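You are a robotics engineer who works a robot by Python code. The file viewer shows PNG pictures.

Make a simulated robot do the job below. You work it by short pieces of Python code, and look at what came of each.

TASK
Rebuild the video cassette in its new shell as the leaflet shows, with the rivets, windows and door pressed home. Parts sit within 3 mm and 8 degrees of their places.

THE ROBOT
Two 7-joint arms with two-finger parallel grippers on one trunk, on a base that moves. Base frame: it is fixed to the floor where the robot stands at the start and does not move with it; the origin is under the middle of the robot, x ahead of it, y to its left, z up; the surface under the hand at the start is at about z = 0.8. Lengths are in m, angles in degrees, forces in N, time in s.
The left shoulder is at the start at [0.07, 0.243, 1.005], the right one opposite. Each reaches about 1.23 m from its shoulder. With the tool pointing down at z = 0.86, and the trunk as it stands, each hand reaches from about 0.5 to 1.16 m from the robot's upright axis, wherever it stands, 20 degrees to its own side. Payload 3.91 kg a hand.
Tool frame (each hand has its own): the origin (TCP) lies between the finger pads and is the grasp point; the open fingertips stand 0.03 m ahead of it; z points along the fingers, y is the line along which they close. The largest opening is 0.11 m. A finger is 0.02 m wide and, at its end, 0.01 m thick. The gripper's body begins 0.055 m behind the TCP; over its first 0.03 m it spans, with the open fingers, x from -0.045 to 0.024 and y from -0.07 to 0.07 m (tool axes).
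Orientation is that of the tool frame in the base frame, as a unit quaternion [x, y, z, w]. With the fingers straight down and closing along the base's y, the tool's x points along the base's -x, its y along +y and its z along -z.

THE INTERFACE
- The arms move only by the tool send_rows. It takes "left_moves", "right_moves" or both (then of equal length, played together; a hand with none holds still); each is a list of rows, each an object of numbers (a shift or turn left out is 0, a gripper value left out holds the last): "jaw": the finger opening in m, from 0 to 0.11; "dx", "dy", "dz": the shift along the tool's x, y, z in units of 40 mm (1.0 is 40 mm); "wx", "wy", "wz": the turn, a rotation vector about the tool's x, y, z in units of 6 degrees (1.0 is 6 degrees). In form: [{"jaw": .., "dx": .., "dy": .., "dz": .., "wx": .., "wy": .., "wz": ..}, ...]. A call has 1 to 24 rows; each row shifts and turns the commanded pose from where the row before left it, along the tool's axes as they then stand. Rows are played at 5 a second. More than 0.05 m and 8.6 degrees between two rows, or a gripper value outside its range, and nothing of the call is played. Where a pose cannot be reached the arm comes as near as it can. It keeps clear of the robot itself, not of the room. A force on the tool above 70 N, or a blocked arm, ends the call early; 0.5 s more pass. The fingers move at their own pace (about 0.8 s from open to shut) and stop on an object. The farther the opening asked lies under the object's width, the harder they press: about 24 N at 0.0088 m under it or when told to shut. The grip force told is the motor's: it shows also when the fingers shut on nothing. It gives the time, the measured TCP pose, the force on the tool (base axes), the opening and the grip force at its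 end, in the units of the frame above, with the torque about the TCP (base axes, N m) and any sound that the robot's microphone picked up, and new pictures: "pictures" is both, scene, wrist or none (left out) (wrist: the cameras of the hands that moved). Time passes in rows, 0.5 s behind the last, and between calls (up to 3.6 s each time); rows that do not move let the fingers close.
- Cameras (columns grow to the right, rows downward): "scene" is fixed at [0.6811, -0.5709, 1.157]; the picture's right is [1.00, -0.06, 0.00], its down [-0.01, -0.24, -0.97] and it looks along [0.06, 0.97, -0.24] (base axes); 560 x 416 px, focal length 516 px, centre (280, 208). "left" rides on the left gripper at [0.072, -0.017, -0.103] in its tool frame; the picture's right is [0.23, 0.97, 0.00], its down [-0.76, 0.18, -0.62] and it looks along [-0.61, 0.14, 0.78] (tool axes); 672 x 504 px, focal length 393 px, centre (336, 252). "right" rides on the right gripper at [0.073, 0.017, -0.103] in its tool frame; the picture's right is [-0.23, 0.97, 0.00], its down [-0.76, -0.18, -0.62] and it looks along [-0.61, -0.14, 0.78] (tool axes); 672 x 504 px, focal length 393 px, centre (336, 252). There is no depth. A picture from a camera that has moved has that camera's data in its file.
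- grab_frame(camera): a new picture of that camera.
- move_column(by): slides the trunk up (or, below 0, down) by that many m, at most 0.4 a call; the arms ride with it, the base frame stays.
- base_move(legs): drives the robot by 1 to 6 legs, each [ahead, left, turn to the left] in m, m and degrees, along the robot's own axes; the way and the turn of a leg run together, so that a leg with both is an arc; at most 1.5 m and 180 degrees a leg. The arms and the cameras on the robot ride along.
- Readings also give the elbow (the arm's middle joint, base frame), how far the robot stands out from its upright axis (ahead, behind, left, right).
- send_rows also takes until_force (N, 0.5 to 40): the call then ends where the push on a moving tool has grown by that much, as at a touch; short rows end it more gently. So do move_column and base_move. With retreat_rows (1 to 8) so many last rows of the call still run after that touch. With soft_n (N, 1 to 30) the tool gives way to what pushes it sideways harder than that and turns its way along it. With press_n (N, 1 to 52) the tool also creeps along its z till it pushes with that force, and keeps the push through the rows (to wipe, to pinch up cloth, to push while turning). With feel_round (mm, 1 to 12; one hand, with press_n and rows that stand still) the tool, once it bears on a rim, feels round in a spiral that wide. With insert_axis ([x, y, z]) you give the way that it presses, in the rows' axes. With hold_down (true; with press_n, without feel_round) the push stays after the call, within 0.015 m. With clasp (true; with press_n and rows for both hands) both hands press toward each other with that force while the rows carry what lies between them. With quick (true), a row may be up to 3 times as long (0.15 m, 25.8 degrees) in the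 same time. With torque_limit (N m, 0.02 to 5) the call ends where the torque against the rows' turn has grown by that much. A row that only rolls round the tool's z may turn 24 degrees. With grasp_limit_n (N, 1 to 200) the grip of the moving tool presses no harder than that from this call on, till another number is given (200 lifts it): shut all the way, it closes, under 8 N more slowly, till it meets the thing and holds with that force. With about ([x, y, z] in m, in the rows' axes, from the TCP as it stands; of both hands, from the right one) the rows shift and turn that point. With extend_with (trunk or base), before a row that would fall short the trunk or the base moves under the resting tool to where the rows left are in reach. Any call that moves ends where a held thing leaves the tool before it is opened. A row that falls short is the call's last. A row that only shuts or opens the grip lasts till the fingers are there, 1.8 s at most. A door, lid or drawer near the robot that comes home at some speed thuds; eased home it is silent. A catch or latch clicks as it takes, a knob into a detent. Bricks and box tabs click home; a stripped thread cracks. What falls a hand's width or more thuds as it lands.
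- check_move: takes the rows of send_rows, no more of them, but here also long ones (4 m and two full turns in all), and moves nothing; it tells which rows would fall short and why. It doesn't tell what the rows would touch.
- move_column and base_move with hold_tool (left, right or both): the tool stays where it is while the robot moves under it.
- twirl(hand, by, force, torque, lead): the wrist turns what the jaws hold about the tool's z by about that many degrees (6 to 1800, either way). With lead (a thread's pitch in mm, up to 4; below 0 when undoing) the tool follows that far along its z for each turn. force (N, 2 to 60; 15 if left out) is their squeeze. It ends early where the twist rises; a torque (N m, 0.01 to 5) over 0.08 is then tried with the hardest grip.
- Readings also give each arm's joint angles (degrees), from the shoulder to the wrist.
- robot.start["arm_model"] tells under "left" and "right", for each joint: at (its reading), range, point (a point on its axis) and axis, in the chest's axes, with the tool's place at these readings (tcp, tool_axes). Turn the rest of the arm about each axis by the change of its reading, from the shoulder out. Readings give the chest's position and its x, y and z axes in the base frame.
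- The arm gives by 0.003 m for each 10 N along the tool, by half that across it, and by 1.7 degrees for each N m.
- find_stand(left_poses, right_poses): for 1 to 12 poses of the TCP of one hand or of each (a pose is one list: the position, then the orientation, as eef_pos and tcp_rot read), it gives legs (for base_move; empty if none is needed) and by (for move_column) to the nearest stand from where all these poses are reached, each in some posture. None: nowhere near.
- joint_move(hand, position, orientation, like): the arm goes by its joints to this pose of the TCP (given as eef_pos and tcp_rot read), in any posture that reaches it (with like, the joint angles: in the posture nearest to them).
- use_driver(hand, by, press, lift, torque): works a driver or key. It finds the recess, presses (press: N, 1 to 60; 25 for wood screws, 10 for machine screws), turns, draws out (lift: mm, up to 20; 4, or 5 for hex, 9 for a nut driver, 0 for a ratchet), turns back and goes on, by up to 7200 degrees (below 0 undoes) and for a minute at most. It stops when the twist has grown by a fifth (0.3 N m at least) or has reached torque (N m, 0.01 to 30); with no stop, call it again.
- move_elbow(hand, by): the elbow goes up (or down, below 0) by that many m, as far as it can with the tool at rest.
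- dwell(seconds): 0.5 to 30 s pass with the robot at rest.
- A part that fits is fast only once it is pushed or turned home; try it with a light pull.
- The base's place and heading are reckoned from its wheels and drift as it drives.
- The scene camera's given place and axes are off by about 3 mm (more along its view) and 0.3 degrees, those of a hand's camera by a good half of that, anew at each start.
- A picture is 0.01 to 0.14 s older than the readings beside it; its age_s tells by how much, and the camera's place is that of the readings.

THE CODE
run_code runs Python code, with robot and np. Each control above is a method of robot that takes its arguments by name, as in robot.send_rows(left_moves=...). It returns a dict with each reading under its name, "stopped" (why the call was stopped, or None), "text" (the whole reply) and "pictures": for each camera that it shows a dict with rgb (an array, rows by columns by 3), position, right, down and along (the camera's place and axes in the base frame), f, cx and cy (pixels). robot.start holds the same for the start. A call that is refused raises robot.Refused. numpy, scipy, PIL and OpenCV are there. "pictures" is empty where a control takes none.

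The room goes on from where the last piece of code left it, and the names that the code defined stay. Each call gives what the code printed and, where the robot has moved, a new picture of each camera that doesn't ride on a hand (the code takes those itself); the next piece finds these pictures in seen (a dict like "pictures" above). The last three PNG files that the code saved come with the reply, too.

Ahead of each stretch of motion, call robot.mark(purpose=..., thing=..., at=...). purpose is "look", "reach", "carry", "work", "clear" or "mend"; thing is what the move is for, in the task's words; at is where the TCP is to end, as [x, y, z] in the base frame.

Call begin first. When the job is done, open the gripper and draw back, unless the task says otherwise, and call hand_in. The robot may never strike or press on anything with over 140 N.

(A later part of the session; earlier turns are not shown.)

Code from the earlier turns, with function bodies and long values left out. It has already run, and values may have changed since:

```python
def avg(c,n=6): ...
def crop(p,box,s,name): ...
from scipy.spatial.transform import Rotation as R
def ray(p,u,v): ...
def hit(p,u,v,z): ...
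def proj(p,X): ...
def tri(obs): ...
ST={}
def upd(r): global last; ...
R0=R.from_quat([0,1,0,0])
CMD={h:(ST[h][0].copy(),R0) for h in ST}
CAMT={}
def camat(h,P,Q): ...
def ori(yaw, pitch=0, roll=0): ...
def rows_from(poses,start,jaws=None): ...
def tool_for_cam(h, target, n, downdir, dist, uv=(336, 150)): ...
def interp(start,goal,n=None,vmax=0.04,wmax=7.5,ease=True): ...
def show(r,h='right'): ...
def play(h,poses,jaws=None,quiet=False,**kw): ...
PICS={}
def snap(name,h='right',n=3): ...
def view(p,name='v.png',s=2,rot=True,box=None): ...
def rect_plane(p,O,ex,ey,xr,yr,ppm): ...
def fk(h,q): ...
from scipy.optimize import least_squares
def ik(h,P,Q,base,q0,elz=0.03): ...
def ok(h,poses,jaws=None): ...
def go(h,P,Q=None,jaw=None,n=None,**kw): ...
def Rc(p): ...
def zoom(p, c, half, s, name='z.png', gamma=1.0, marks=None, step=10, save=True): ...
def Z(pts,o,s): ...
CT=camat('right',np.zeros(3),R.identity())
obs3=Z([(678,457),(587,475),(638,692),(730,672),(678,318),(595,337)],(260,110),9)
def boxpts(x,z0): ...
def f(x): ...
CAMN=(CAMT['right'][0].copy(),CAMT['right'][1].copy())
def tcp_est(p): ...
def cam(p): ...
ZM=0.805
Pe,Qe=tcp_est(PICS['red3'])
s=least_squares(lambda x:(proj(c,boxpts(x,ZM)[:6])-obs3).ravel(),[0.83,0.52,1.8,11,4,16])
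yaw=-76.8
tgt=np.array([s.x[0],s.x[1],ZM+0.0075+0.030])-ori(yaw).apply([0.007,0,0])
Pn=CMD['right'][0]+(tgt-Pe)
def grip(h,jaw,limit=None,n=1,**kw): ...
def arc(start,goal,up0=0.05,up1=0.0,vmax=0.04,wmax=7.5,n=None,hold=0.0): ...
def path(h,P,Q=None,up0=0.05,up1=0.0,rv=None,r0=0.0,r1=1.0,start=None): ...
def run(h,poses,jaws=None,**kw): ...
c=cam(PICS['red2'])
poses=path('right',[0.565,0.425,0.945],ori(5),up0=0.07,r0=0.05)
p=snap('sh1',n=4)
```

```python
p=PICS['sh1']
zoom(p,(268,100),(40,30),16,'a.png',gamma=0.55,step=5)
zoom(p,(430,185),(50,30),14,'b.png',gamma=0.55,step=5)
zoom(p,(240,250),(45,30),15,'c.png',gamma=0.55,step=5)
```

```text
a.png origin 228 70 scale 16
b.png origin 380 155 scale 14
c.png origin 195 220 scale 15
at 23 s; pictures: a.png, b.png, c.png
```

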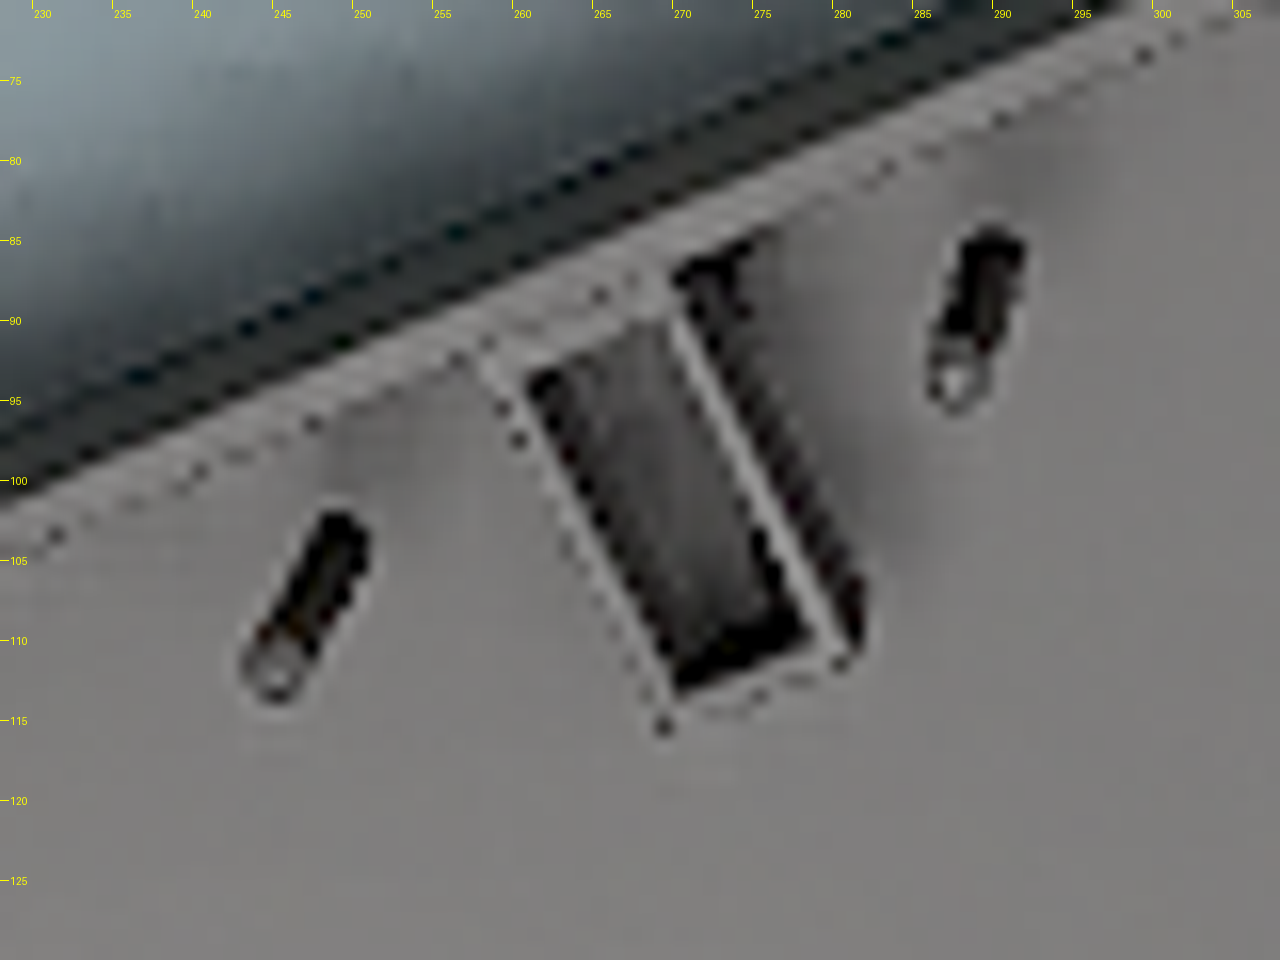

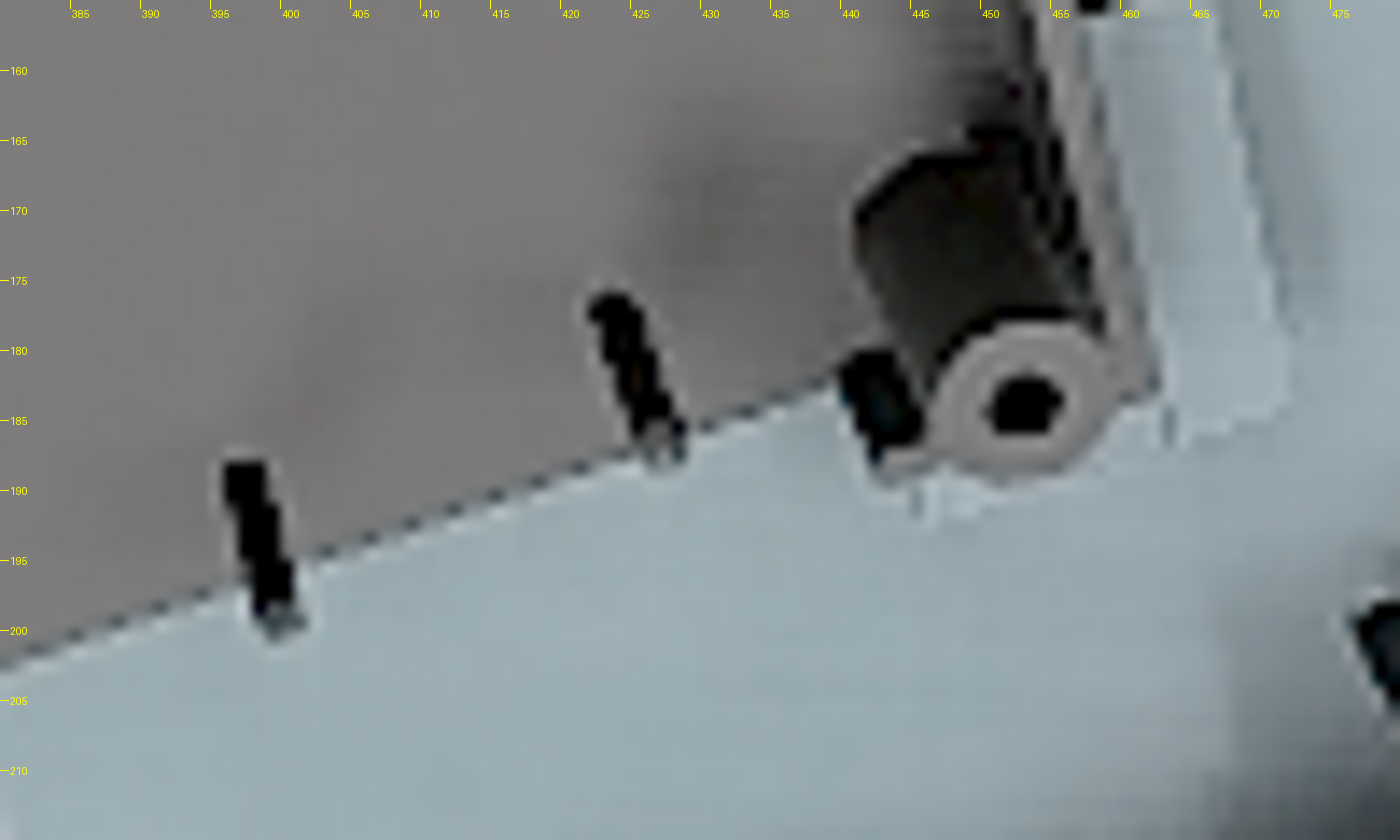

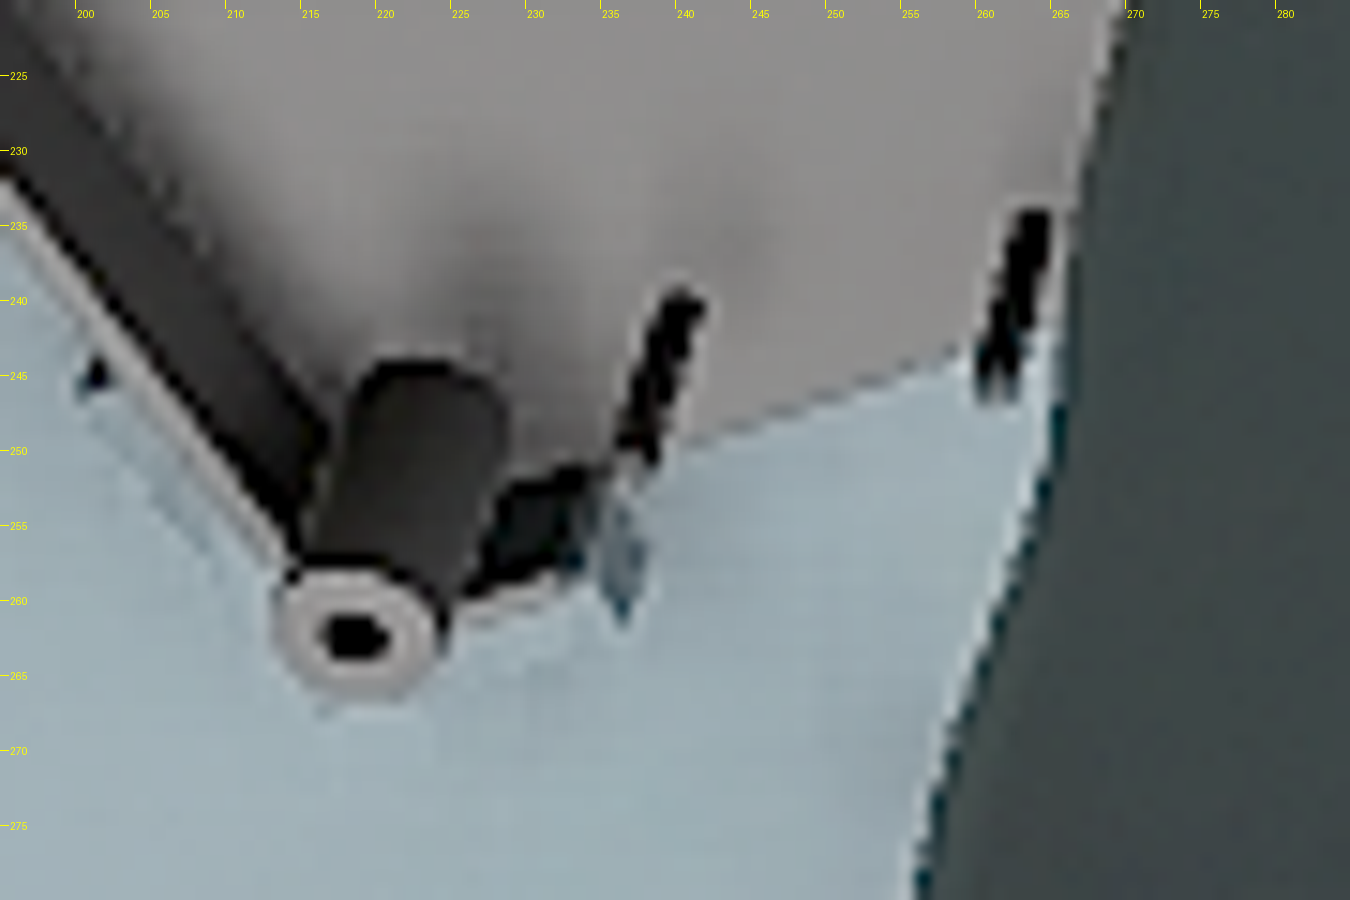

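```python
def U(x,y): return np.array([672-x/2.4,340-y/2.4])
SH=dict(cx=587.,cy=405.,psi=13.,z0=805.,Ar=-51.5,Af=51.5,L2=93.5,Hw=13.,Tw=2.,Tf=2.,Rh=16.5,Ah=0.,Bh=45.,Apr=-45.,Bpr=87.,Apf=45.,Bpf=87.,Hp=21.,Rp=4.5,rp=1.7,
        Ak=-41.,Bk=13.7,Ag=45.,Bg=72.,Ao=47.,Bo=52.,Hpin=14.,Hpk=14.,rpin=1.1,k0=-45.,k1=-32.,kb=2.8,Hk=7.)
def s2w(m,X):
    X=np.atleast_2d(X); return (R.from_euler('z',m['psi'],degrees=True).apply(X)+[m['cx'],m['cy'],m['z0']])/1000
def w2s(m,X):
    return R.from_euler('z',m['psi'],degrees=True).inv().apply(np.atleast_2d(X)*1000-[m['cx'],m['cy'],m['z0']])
A_=lambda q:Z(q,(228,70),16); B_=lambda q:Z(q,(380,155),14); C_=lambda q:Z(q,(195,220),15)
picks=[('sh1',lambda m:(m['Ak'],-m['Bk'],m['Tf']),A_((340,535))),('sh1',lambda m:(m['Ak'],-m['Bk'],m['Hpk']),A_((275,672))),
('sh1',lambda m:(m['Ak'],m['Bk'],m['Tf']),A_((992,255))),('sh1',lambda m:(m['Ak'],m['Bk'],m['Hpk']),A_((957,380))),
('sh1',lambda m:(m['k0'],-m['kb'],m['Hk']),A_((523,375))),('sh1',lambda m:(m['k0'],m['kb'],m['Hk']),A_((660,312))),('sh1',lambda m:(m['k1'],m['kb'],m['Hk']),A_((815,640))),('sh1',lambda m:(m['k1'],-m['kb'],m['Hk']),A_((680,698))),
('sh1',lambda m:(m['Apf'],m['Bpf'],m['Hp']),B_((1024,405))),('sh1',lambda m:(m['Apf'],m['Bpf'],m['Tf']),B_((945,230))),
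('sh1',lambda m:(m['Apf'],-m['Bpf'],m['Hp']),C_((355,637))),('sh1',lambda m:(m['Apf'],-m['Bpf'],m['Tf']),C_((428,420))),
('sh1',lambda m:(m['Ag'],m['Bg'],m['Tf']),B_((613,312))),('sh1',lambda m:(m['Ag'],m['Bg'],m['Hpin']),B_((660,440))),
('sh1',lambda m:(m['Ao'],m['Bo'],m['Tf']),B_((243,478))),('sh1',lambda m:(m['Ao'],m['Bo'],m['Hpin']),B_((278,617))),
('sh1',lambda m:(m['Ag'],-m['Bg'],m['Tf']),C_((682,305))),('sh1',lambda m:(m['Ag'],-m['Bg'],m['Hpin']),C_((633,462))),
('sh1',lambda m:(m['Ao'],-m['Bo'],m['Tf']),C_((1030,225))),('sh1',lambda m:(m['Ao'],-m['Bo'],m['Hpin']),C_((997,385))),
('sh1',lambda m:(m['Apr'],m['Bpr'],m['Hp']),U(611,724)),('sh1',lambda m:(m['Apr'],-m['Bpr'],m['Hp']),U(1281,435)),
('sh1',lambda m:(m['Ah'],m['Bh'],m['Tf']),U(741,514)),('sh1',lambda m:(m['Ah'],-m['Bh'],m['Tf']),U(1044,396)),
('red2',lambda m:(m['Apf'],m['Bpf'],m['Hp']),U(1397,157)),('red2',lambda m:(m['Apr'],m['Bpr'],m['Hp']),U(1567,52)),
('red2',lambda m:(m['Ag'],m['Bg'],m['Hpin']),U(1349,133)),('red2',lambda m:(m['Ag'],m['Bg'],m['Tf']),U(1333,161)),
('red2',lambda m:(m['Ao'],m['Bo'],m['Hpin']),U(1296,100)),('red2',lambda m:(m['Ao'],m['Bo'],m['Tf']),U(1283,126)),('red2',lambda m:(m['Ah'],m['Bh'],m['Tf']),U(1361,63))]
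keys=['cx','cy','psi','z0','Bh','Apr','Bpr','Apf','Bpf','Hp','Ak','Bk','Ag','Bg','Ao','Bo','Hpin','Hpk','k0','k1','kb']
CC={k:cam(PICS[k]) for k in ['sh1','red2']}
def f(x):
    m=dict(SH); m.update(zip(keys,x))
    return np.ravel([proj(CC[k],s2w(m,g(m)))[0]-uv for k,g,uv in picks])
s=least_squares(f,[SH[k] for k in keys]); SH.update(zip(keys,s.x))
print({k:round(v,2) for k,v in SH.items()}); print(s.fun.round(1))
```

```text
{'cx': np.float64(597.03), 'cy': np.float64(397.5), 'psi': np.float64(13.67), 'z0': np.float64(808.76), 'Ar': -51.5, 'Af': 51.5, 'L2': 93.5, 'Hw': 13.0, 'Tw': 2.0, 'Tf': 2.0, 'Rh': 16.5, 'Ah': 0.0, 'Bh': np.float64(44.47), 'Apr': np.float64(-38.61), 'Bpr': np.float64(85.75), 'Apf': np.float64(49.7), 'Bpf': np.float64(85.99), 'Hp': np.float64(19.37), 'Rp': 4.5, 'rp': 1.7, 'Ak': np.float64(-38.16), 'Bk': np.float64(13.43), 'Ag': np.float64(48.15), 'Bg': np.float64(70.23), 'Ao': np.float64(50.37), 'Bo': np.float64(51.42), 'Hpin': np.float64(14.82), 'Hpk': np.float64(15.81), 'rpin': 1.1, 'k0': np.float64(-41.97), 'k1': np.float64(-29.6), 'kb': np.float64(2.79), 'Hk': 7.0}
[-0.2  0.4 -0.3 -0.1 -0.2  0.3 -0.3 -0.1 -0.1 -0.  -0.   0.1  0.2 -0.1  0.2 -0.1 -0.6  0.6 -1.1  0.3 -0.3  0.1  0.1 -0.1 -1.1  0.4 -1.   0.8 -0.7  0.5 -0.9
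  0.3  0.1 -0.1 -0.   0.   0.3 -0.1 -0.  -0.2 -0.9  0.8  0.1 -0.4 -0.7  0.8  0.1  0.3 -1.3 -1.4 -1.7 -1.1 -1.5 -1.2 -0.5 -0.9 -1.3 -0.8 -0.1 -1.4 -1.5  0. ]
at 23 s; pictures: none, as the robot has not moved
```

```python
PSI=13.7
Pt=s2w(SH,[-29,0,0])[0]; Pt[2]=0.868
r=run('right',interp(CMD['right'],(Pt,ori(PSI)),n=5))
p=snap('sh2',n=4); view(p,'a.png',2.4,box=(0,0,672,340))
zoom(p,(330,150),(75,55),9,'b.png',gamma=0.55)
```

```text
t 24.4 stopped None pos [0.5698, 0.389, 0.8672] rot [-0.116, 0.993, 0.001, 0.0] F [0.3, 0.7, 0.2] T [-0.02, -0.01, -0.02] w 0.0036 gf 14.9
    ["right joints allow a turn about the tool's z of: [250.0, -80.0]"]
b.png origin 255 95 scale 9
at 24 s; pictures: scene, a.png, b.png
```

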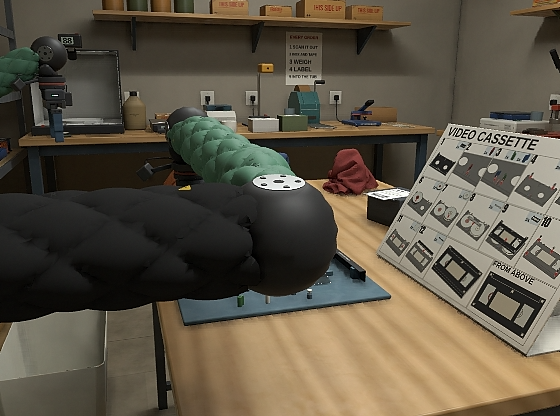

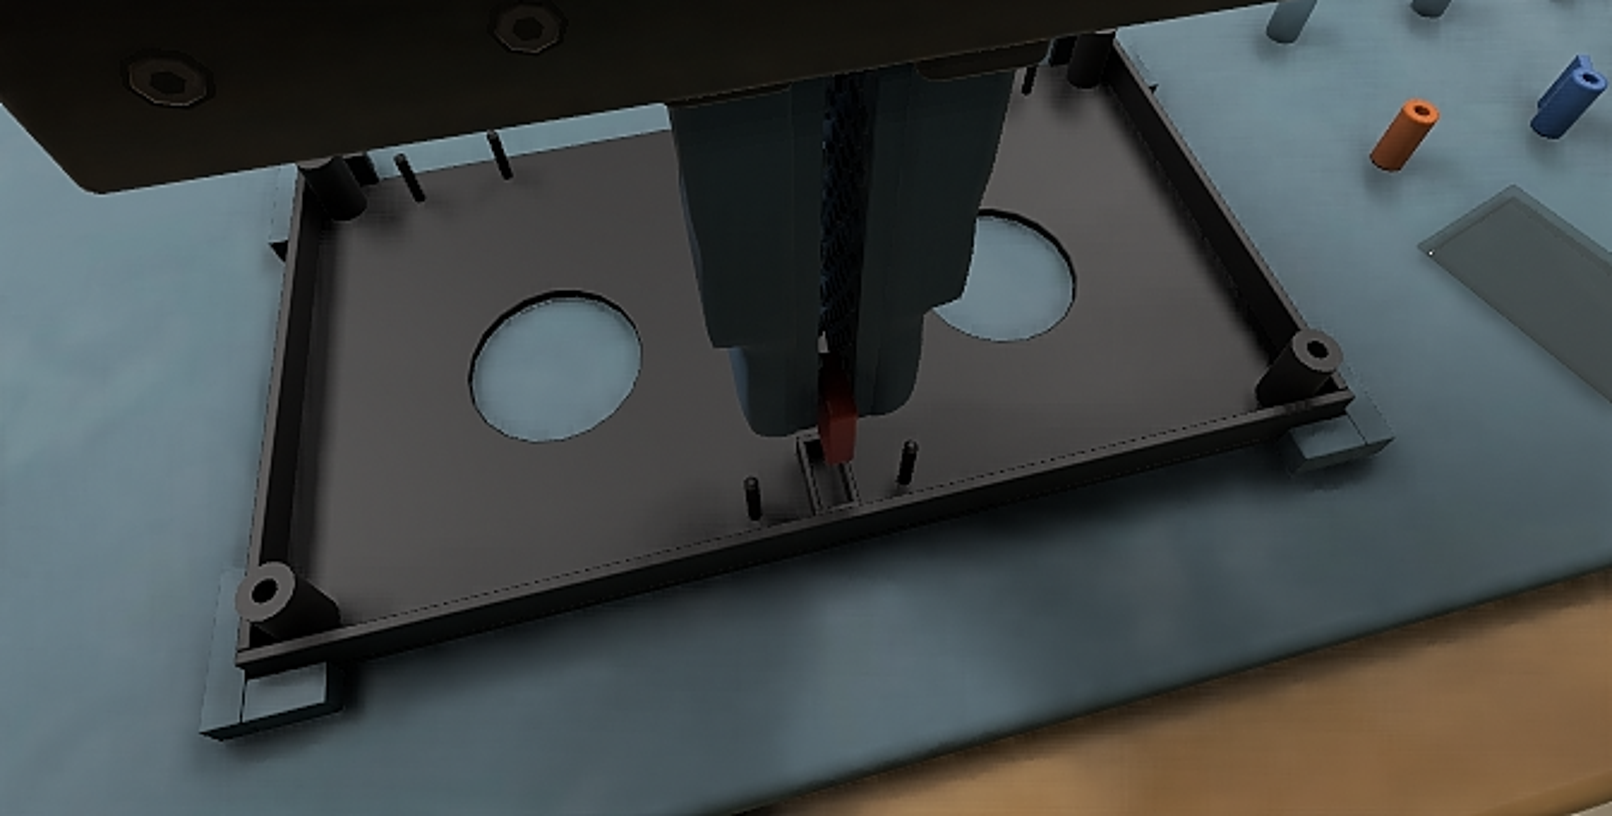

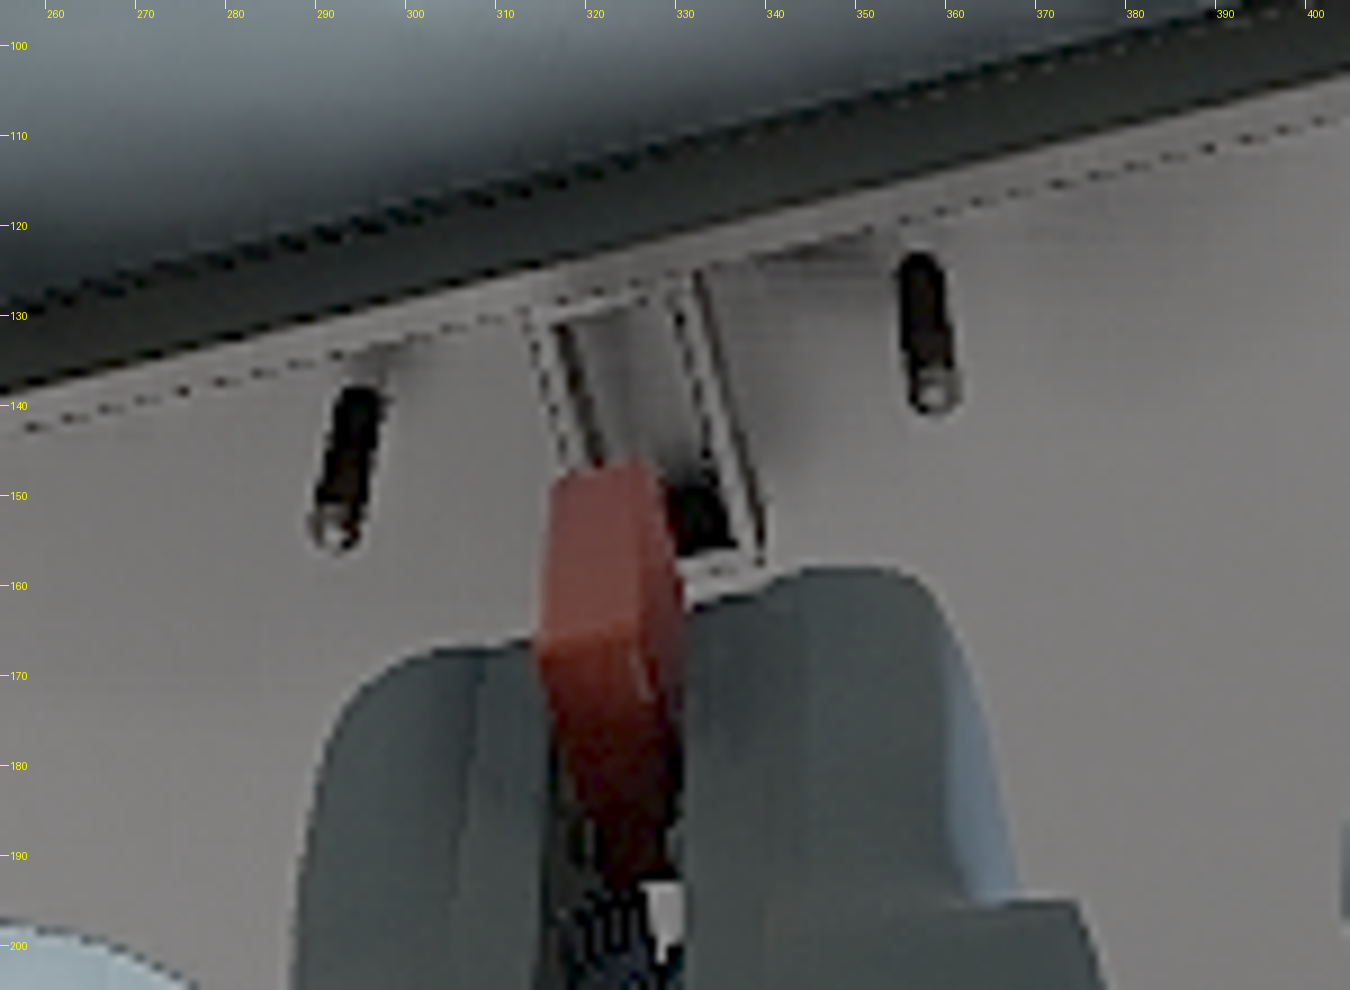

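```python
from scipy.ndimage import map_coordinates, gaussian_filter
def gray(p):
    if 'g' not in p: p['g']=gaussian_filter(np.sqrt(p['rgb'].astype(np.float32).mean(2)/255+0.02),0.6)
    return p['g']
def circ(c,r,n,a0=0,a1=360):
    t=np.radians(np.linspace(a0,a1,n,endpoint=False)+(a1-a0)/n/2)
    return np.c_[c[0]+r*np.cos(t),c[1]+r*np.sin(t),np.full(n,c[2])],np.c_[-np.sin(t),np.cos(t),np.zeros(n)]
def seg(a,b,n,m=0.06):
    a=np.array(a,float);b=np.array(b,float);t=np.linspace(m,1-m,n)[:,None]
    return a+(b-a)*t,np.tile((b-a)/np.linalg.norm(b-a),(n,1))
def sil(c,r,z0,z1,o,n):
    d=np.array(c[:2])-o[:2]; d=d/np.linalg.norm(d); q=np.array([-d[1],d[0]]); out=[]
    for sg in (1,-1):
        xy=np.array(c[:2])+sg*r*q; out.append(seg((xy[0],xy[1],z0),(xy[0],xy[1],z1),n,0.1))
    return out
def cyls(m):
    L=[]
    for sg in (1,-1):
        L+=[('post',m['Apr'],sg*m['Bpr'],m['Rp'],m['Hp']),('post',m['Apf'],sg*m['Bpf'],m['Rp'],m['Hp']),('pin',m['Ak'],sg*m['Bk'],m['rpin'],m['Hpk']),('pin',m['Ag'],sg*m['Bg'],m['rpin'],m['Hpin']),('pin',m['Ao'],sg*m['Bo'],m['rpin'],m['Hpin'])]
    L.append(('post',m['Apc'],0,m['Rp'],m['Hp']))
    return L
def shell_edges(m,o):
    E=[]
    for sg in (1,-1):
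        E.append(circ((0,sg*m['Bh'],m['Tf']),m['Rh'],60)); E.append(circ((0,sg*m['Bh'],0),m['Rh'],40))
        E.append(seg((m['Ar'],sg*m['L2'],m['Hw']),(m['Af'],sg*m['L2'],m['Hw']),25))
        E.append(seg((m['Ar'],sg*(m['L2']-m['Tw']),m['Hw']),(m['Af'],sg*(m['L2']-m['Tw']),m['Hw']),25,0.13))
        E.append(seg((m['k0'],sg*m['kb'],m['Hk']),(m['k1'],sg*m['kb'],m['Hk']),8,0.12))
    E.append(seg((m['k0'],-m['kb'],m['Hk']),(m['k0'],m['kb'],m['Hk']),4,0.25)); E.append(seg((m['k1'],-m['kb'],m['Hk']),(m['k1'],m['kb'],m['Hk']),4,0.25))
    E.append(seg((m['Ar'],-m['L2'],m['Hw']),(m['Ar'],m['L2'],m['Hw']),50,0.03))
    E.append(seg((m['Af'],-76,m['Tf']),(m['Af'],76,m['Tf']),40,0.0))
    for k,a,b,r,h in cyls(m):
        if k=='post':
            E.append(circ((a,b,h),r,20)); E.append(circ((a,b,h),m['rp'],12)); E+=sil((a,b),r,m['Tf']+1,h-1,o,5); E.append(circ((a,b,m['Tf']),r,16))
        else:
            E+=sil((a,b),r,m['Tf']+1,h-1,o,6); E.append(circ((a,b,m['Tf']),r,6))
    return np.vstack([e[0] for e in E]),np.vstack([e[1] for e in E])
def hit_box(X,o,lo,hi,eps=0.25):
    d=o-X; lo=np.array(lo)+eps; hi=np.array(hi)-eps
    with np.errstate(divide='ignore',invalid='ignore'):
        t1=(lo-X)/d;t2=(hi-X)/d
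    tn=np.nanmax(np.minimum(t1,t2),1);tf=np.nanmin(np.maximum(t1,t2),1)
    return (tf>np.maximum(tn,0))&(tn<1)
def hit_cyl(X,o,a,b,r,z0,z1,eps=0.15):
    d=o-X; r=r-eps; q=X[:,:2]-[a,b]; A=(d[:,:2]**2).sum(1);B=(q*d[:,:2]).sum(1);C=(q**2).sum(1)-r*r
    D=B*B-A*C; okk=D>0; sq=np.sqrt(np.maximum(D,0)); t1=(-B-sq)/A;t2=(-B+sq)/A
    ta=(z0+eps-X[:,2])/d[:,2];tb=(z1-eps-X[:,2])/d[:,2]
    return okk&(np.minimum(t2,tb)>np.maximum(np.maximum(t1,ta),0))
def shell_vis(m,X,o,extra=()):
    h=np.zeros(len(X),bool)
    for lo,hi in [((m['Ar'],-m['L2'],0),(m['Ar']+m['Tw']+0.6,m['L2'],m['Hw'])),((m['Ar'],-m['L2'],0),(m['Af'],-m['L2']+m['Tw'],m['Hw'])),((m['Ar'],m['L2']-m['Tw'],0),(m['Af'],m['L2'],m['Hw'])),
                  ((m['Af']-2,77,0),(m['Af']+.5,m['L2'],m['Hw'])),((m['Af']-2,-m['L2'],0),(m['Af']+.5,-77,m['Hw']))]:
        h|=hit_box(X,o,lo,hi)
    for k,a,b,r,z in cyls(m):
        own=np.hypot(X[:,0]-a,X[:,1]-b)<r+0.05
        h|=np.where(own,hit_cyl(X,o,a,b,r,m['Tf'],z),hit_cyl(X,o,a,b,r+0.9,m['Tf'],z+1.5))
    low=X[:,2]<0.1; d=o-X; Y=X+d*((m['Tf']-X[:,2])/d[:,2])[:,None]
    h|=low&(np.hypot(Y[:,0],np.abs(Y[:,1])-m['Bh'])>m['Rh']-0.8)
    for ex in extra:
        h|=hit_box(X,o,ex[1],ex[2],0) if ex[0]=='box' else hit_cyl(X,o,*ex[1:],0)
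    return ~h
def hand_vis(p,Xw,P,Q):
    X=Q.inv().apply(Xw-P)*1000; o=CAMT['right'][0]*1000; w=p['w']*500; h=np.zeros(len(X),bool)
    for sg in (1,-1):
        for (y0,y1,z0,z1,xx) in [(w-2,w+14,5,31.5,11.5),(w-2,w+19,-60,14,12.5)]:
            h|=hit_box(X,o,(-xx,min(sg*y0,sg*y1),z0),(xx,max(sg*y0,sg*y1),z1),0)
    for lo,hi in p.get('held',[]): h|=hit_box(X,o,lo,hi,0)
    uv=proj(camat('right',P,Q),Xw)
    h|=uv[:,1]>(347-uv[:,0]*0.1425-8); h|=(uv[:,0]<4)|(uv[:,0]>667)|(uv[:,1]<4)
    return ~h
def find_edges(p,uv,nn,rng,thr=0.012):
    g=gray(p); t=np.arange(-rng-1,rng+1.01,0.25); tt=np.c_[nn[:,1],-nn[:,0]]
    prof=0
    for k in (-0.7,0,0.7):
        pts=uv[:,None]+nn[:,None]*t[None,:,None]+tt[:,None]*k-0.5
        prof=prof+map_coordinates(g,[pts[...,1],pts[...,0]],order=3 if False else 1,mode='nearest')/3
    gr=np.abs(prof[:,4:]-prof[:,:-4]); tc=t[2:-2]
    wgt=np.exp(-0.5*(tc/(rng*0.9))**2)
    lm=np.zeros_like(gr,bool); lm[:,1:-1]=(gr[:,1:-1]>=gr[:,:-2])&(gr[:,1:-1]>=gr[:,2:])
    sc=np.where(lm,gr*wgt,0); i=np.clip(sc.argmax(1),2,len(tc)-3); ar=np.arange(len(uv))
    a,b,c=gr[ar,i-2],gr[ar,i],gr[ar,i+2]; den=a-2*b+c
    off=np.where(den<-1e-6,0.5*(a-c)/np.minimum(den,-1e-6),0).clip(-1,1)*0.5
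    return tc[i]+off,np.where(sc.max(1)>0,b,0)
def posed(p,d):
    P,Q=tcp_est(p); return P+d[:3]/1000,R.from_rotvec(np.radians(d[3:]))*Q
HE=np.zeros(6); CAM0=(CAMT['right'][0].copy(),CAMT['right'][1].copy())
def setHE(he):
    # rotation about the fingertip point, so the finger calibration holds
    Rr=R.from_rotvec(np.radians(he[3:])); c=np.array([0,0,0.03])
    CAMT['right']=(c+Rr.apply(CAM0[0]-c)+he[:3]/1000,Rr.as_matrix()@CAM0[1])
def corresp(name,m,rng,edges=shell_edges,vis=shell_vis):
    p=PICS[name]; P,Q=posed(p,p.setdefault('d',np.zeros(6))); c=camat('right',P,Q); o=w2s(m,c['position'])[0]
    X,T=edges(m,o); Xw=s2w(m,X); v=vis(m,X,o,p.get('extra',()))&hand_vis(p,Xw,P,Q)
    uv=proj(c,Xw); t=proj(c,s2w(m,X+0.1*T))-uv; t/=np.linalg.norm(t,axis=1)[:,None]+1e-12; nn=np.c_[-t[:,1],t[:,0]]
    idx=np.where(v)[0]; off,st=find_edges(p,uv[idx],nn[idx],rng); k=st>0.02; idx=idx[k]
    return dict(idx=idx,uv=uv[idx]+nn[idx]*off[k,None],n=nn[idx],w=np.clip(st[k]/0.06,0.3,1))
def bundle(names,keys,m=None,he=False,rngs=(4,2.5,1.5,1.2),edges=shell_edges,vis=shell_vis,sp=0.4,sr=0.08,verbose=True,free=True):
    global HE
    m=SH if m is None else m; m0=dict(m)
    for rng in rngs:
        C={n:corresp(n,m,rng,edges,vis) for n in names}
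        def unpack(x):
            mm=dict(m); mm.update(zip(keys,x[:len(keys)])); D=x[len(keys):len(keys)+6*len(names)].reshape(-1,6); return mm,D,(x[-6:] if he else HE)
        def f(x):
            mm,D,h=unpack(x); setHE(h); out=[]
            for n,d in zip(names,D):
                P,Q=posed(PICS[n],d); c=camat('right',P,Q); X,_=edges(mm,w2s(mm,c['position'])[0]); k=C[n]
                e=((proj(c,s2w(mm,X[k['idx']]))-k['uv'])*k['n']).sum(1)/0.3
                out.append(k['w']*np.sign(e)*np.sqrt(np.log1p(e*e))*0.6)
                out.append(d/np.array([sp]*3+[sr]*3) if free else (d-PICS[n]['d'])*1000)
            out.append([(mm[k]-m0[k])/5 for k in keys])
            if he: out.append(h/np.array([0.3,0.1,0.5,0.2,0.2,0.1]))
            return np.concatenate(out)
        x0=np.r_[[m[k] for k in keys],np.ravel([PICS[n]['d'] for n in names]),HE if he else []]
        s=least_squares(f,x0,x_scale=1.0,max_nfev=12,diff_step=None); mm,D,h=unpack(s.x); m.update(mm); HE=np.array(h); setHE(HE)
        for n,d in zip(names,D): PICS[n]['d']=d.copy(); PICS[n]['pose']=posed(PICS[n],d)
    if verbose:
        for n in names:
            p=PICS[n]; c=cam(p); X,_=edges(m,w2s(m,c['position'])[0]); k=C[n]; e=((proj(c,s2w(m,X[k['idx']]))-k['uv'])*k['n']).sum(1)
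            print(n,len(e),'med',np.median(np.abs(e)).round(2),'d',p['d'].round(2),'tcp-cmd',((p['pose'][0]-p['cmd'][0])*1000).round(2))
        if keys: print({k:round(float(m[k]),2) for k in keys})
        if he: print('HE',HE.round(2))
def overlay(name,c0,half,s,fn,m=None,gamma=0.55,marks=(),edges=shell_edges,vis=shell_vis):
    m=SH if m is None else m; p=PICS[name]; c=cam(p); o=w2s(m,c['position'])[0]; X,_=edges(m,o); v=vis(m,X,o,p.get('extra',()))
    return zoom(p,c0,half,s,fn,gamma=gamma,marks=[(proj(c,s2w(m,X[v])),(0,255,0))]+list(marks))
def snap(name,h='right',n=4):
    p=avg(h,n); p['tcp']=ST.get(h); p['cmd']=CMD.get(h); p['hand']=h; p['w']=last[h+'_grip_width']; p['held']=list(HELD); p['extra']=list(EXTRA)
    PICS[name]=p; return p
HELD=[((-2,-3.5,20),(14,3.5,39.5))]; EXTRA=[]
PICS['red2']['w']=0.0303
for k in ['sh1','sh2']: PICS[k]['w']=0.0036; PICS[k]['held']=list(HELD)
SH.update(Ar=-45.5,Af=56.5,L2=93,Apc=38,Hk=6.5,z0=806.5)
for k in ['Bh','Apr','Bpr','Apf','Bpf','Ak','Bk','Ag','Bg','Ao','Bo','k0','k1']: SH[k]*=1.01
SH['cx']+=1.0
overlay('sh1',(290,150),(190,130),4,'a.png'); overlay('sh2',(336,170),(240,150),3,'b.png')
```

```text
a.png origin 100 20 scale 4
b.png origin 96 20 scale 3
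at 24 s; pictures: a.png, b.png
```

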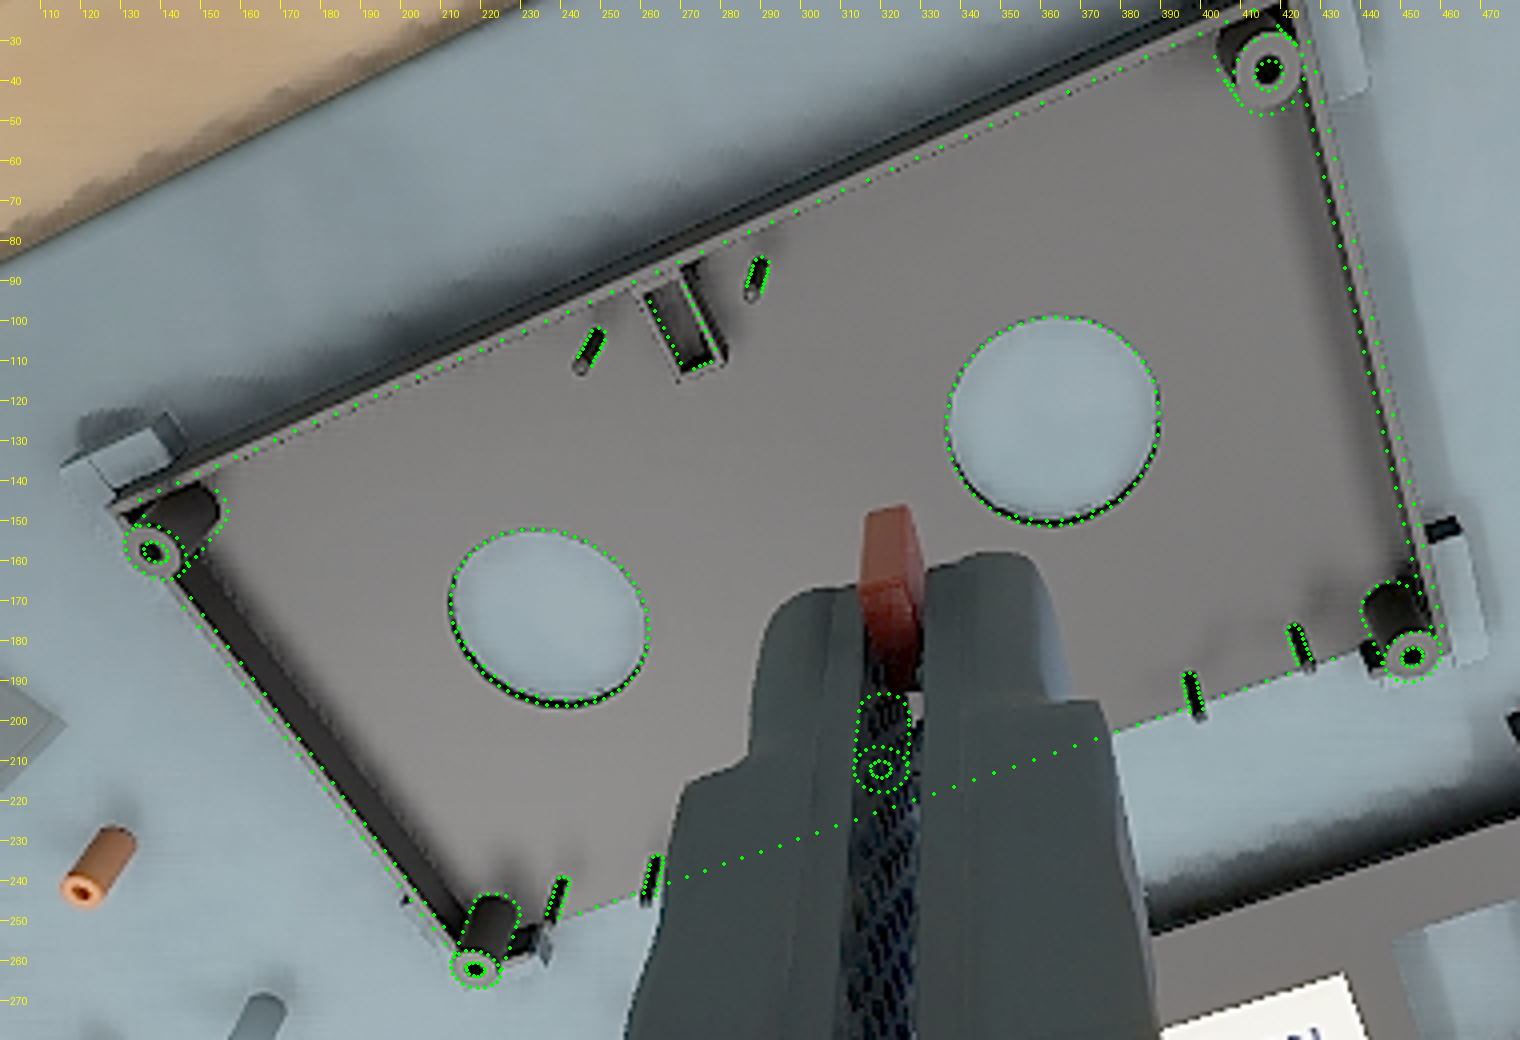

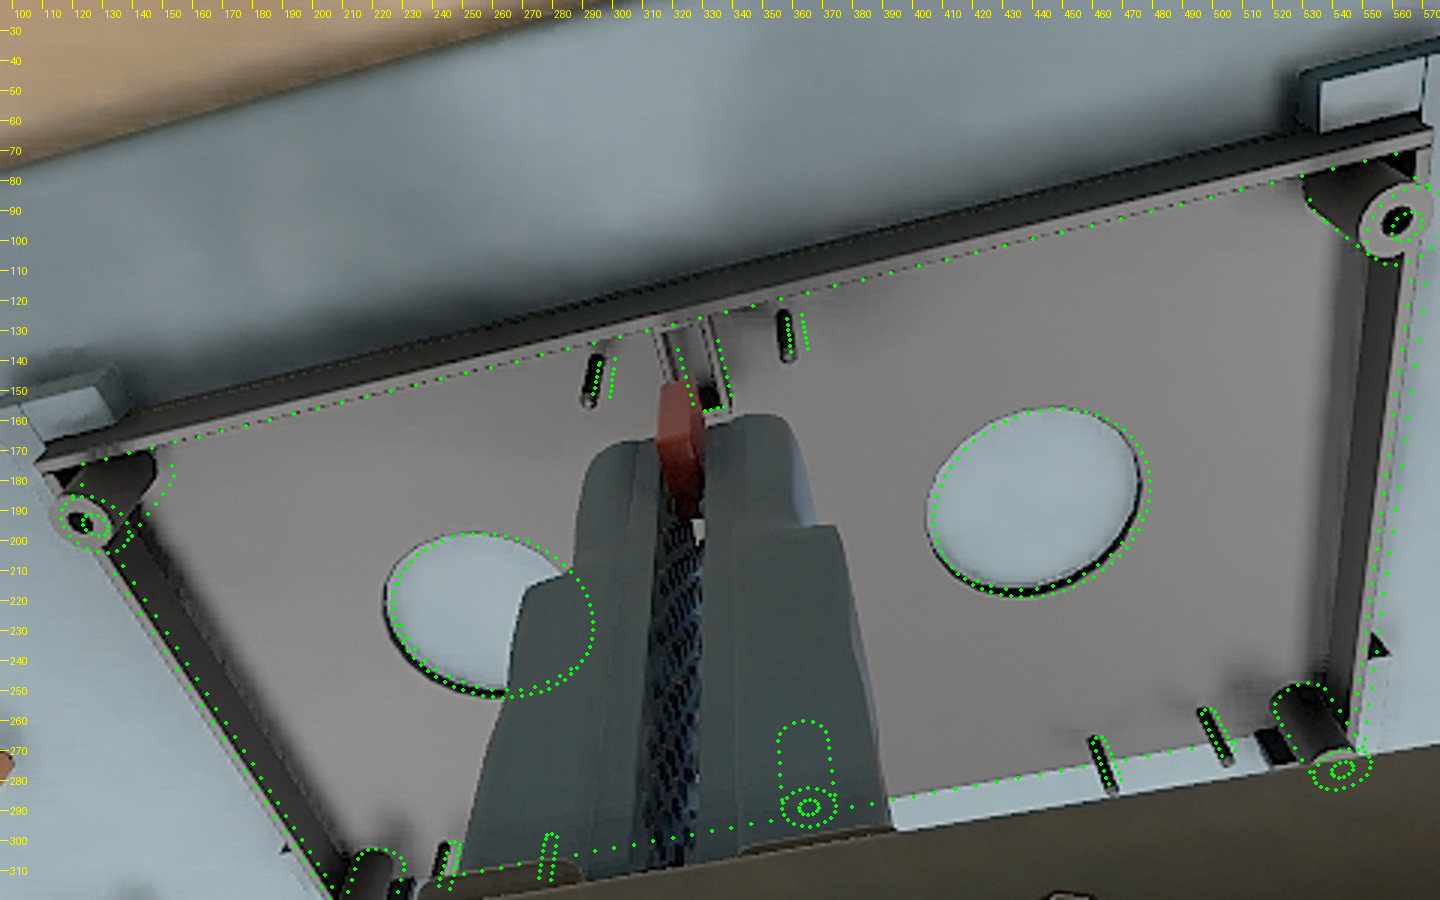

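```python
def coarse(name,m=None,edges=shell_edges,vis=shell_vis,rng=2.4):
    m=SH if m is None else m; p=PICS[name]; d0=p.setdefault('d',np.zeros(6)); P,Q=posed(p,d0); c=camat('right',P,Q); o=w2s(m,c['position'])[0]
    X,T=edges(m,o); Xw=s2w(m,X); v=vis(m,X,o,p.get('extra',()))&hand_vis(p,Xw,P,Q); Xw=Xw[v]
    uv=proj(c,Xw); t=proj(c,s2w(m,X[v]+0.1*T[v]))-uv; t/=np.linalg.norm(t,axis=1)[:,None]+1e-12; nn=np.c_[-t[:,1],t[:,0]]
    g=gaussian_filter(gray(p),0.5); gy,gx=np.gradient(g); best=(-1,None)
    for dx in np.arange(-rng,rng+.01,0.3):
        for dy in np.arange(-rng,rng+.01,0.3):
            u=proj(c,Xw-np.array([dx,dy,0])/1000)-0.5; a=map_coordinates(gx,[u[:,1],u[:,0]],order=1)*nn[:,0]+map_coordinates(gy,[u[:,1],u[:,0]],order=1)*nn[:,1]
            sc=np.minimum(np.abs(a),0.06).sum()
            if sc>best[0]: best=(sc,(dx,dy))
    p['d']=d0+np.r_[best[1],0,0,0,0]; p['pose']=posed(p,p['d']); return best
SH.update(Ar=-47.3,Rp=4.15,rp=1.6,L2=93.3)
for n in ['sh1','sh2','red2']: print(coarse(n))
import time; t0=time.time()
ALLK=['cx','cy','psi','z0','Ar','Af','L2','Hw','Tw','Tf','Rh','Bh','Apr','Bpr','Apf','Bpf','Hp','Rp','rp','Ak','Bk','Ag','Bg','Ao','Bo','rpin','k0','k1','kb','Hk']
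bundle(['sh1','sh2','red2'],ALLK,rngs=(2.5,1.5,1.2)); print(time.time()-t0)
overlay('sh2',(336,170),(240,150),3,'a.png'); overlay('sh2',(326,145),(45,30),15,'b.png')
```

```text
(np.float64(27.458213789163903), (np.float64(-0.30000000000000115), np.float64(-1.3322676295501878e-15)))
(np.float64(19.826468980830594), (np.float64(-1.3322676295501878e-15), np.float64(1.199999999999998)))
(np.float64(10.05455151589639), (np.float64(2.3999999999999972), np.float64(2.3999999999999972)))
sh1 570 med 0.11 d [ 0.01 -0.93 -0.25 -0.07  0.   -0.05] tcp-cmd [ 1.71 -0.85  1.03]
sh2 415 med 0.11 d [-0.01  0.55  0.6  -0.02 -0.    0.04] tcp-cmd [ 0.82 -0.89  0.28]
red2 221 med 0.12 d [ 0.    0.39 -0.35  0.01 -0.05 -0.06] tcp-cmd [ 1.11 -0.29  0.37]
{'cx': 597.54, 'cy': 396.55, 'psi': 13.77, 'z0': 807.66, 'Ar': -46.25, 'Af': 56.4, 'L2': 93.42, 'Hw': 11.9, 'Tw': 1.99, 'Tf': 2.41, 'Rh': 16.33, 'Bh': 44.86, 'Apr': -39.5, 'Bpr': 86.33, 'Apf': 49.37, 'Bpf': 86.36, 'Hp': 19.78, 'Rp': 4.16, 'rp': 1.59, 'Ak': -38.48, 'Bk': 13.47, 'Ag': 47.93, 'Bg': 70.9, 'Ao': 50.16, 'Bo': 51.91, 'rpin': 1.07, 'k0': -42.46, 'k1': -30.21, 'kb': 2.83, 'Hk': 8.19}
34.7555627822876
a.png origin 96 20 scale 3
b.png origin 281 115 scale 15
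at 24 s; pictures: a.png, b.png
```

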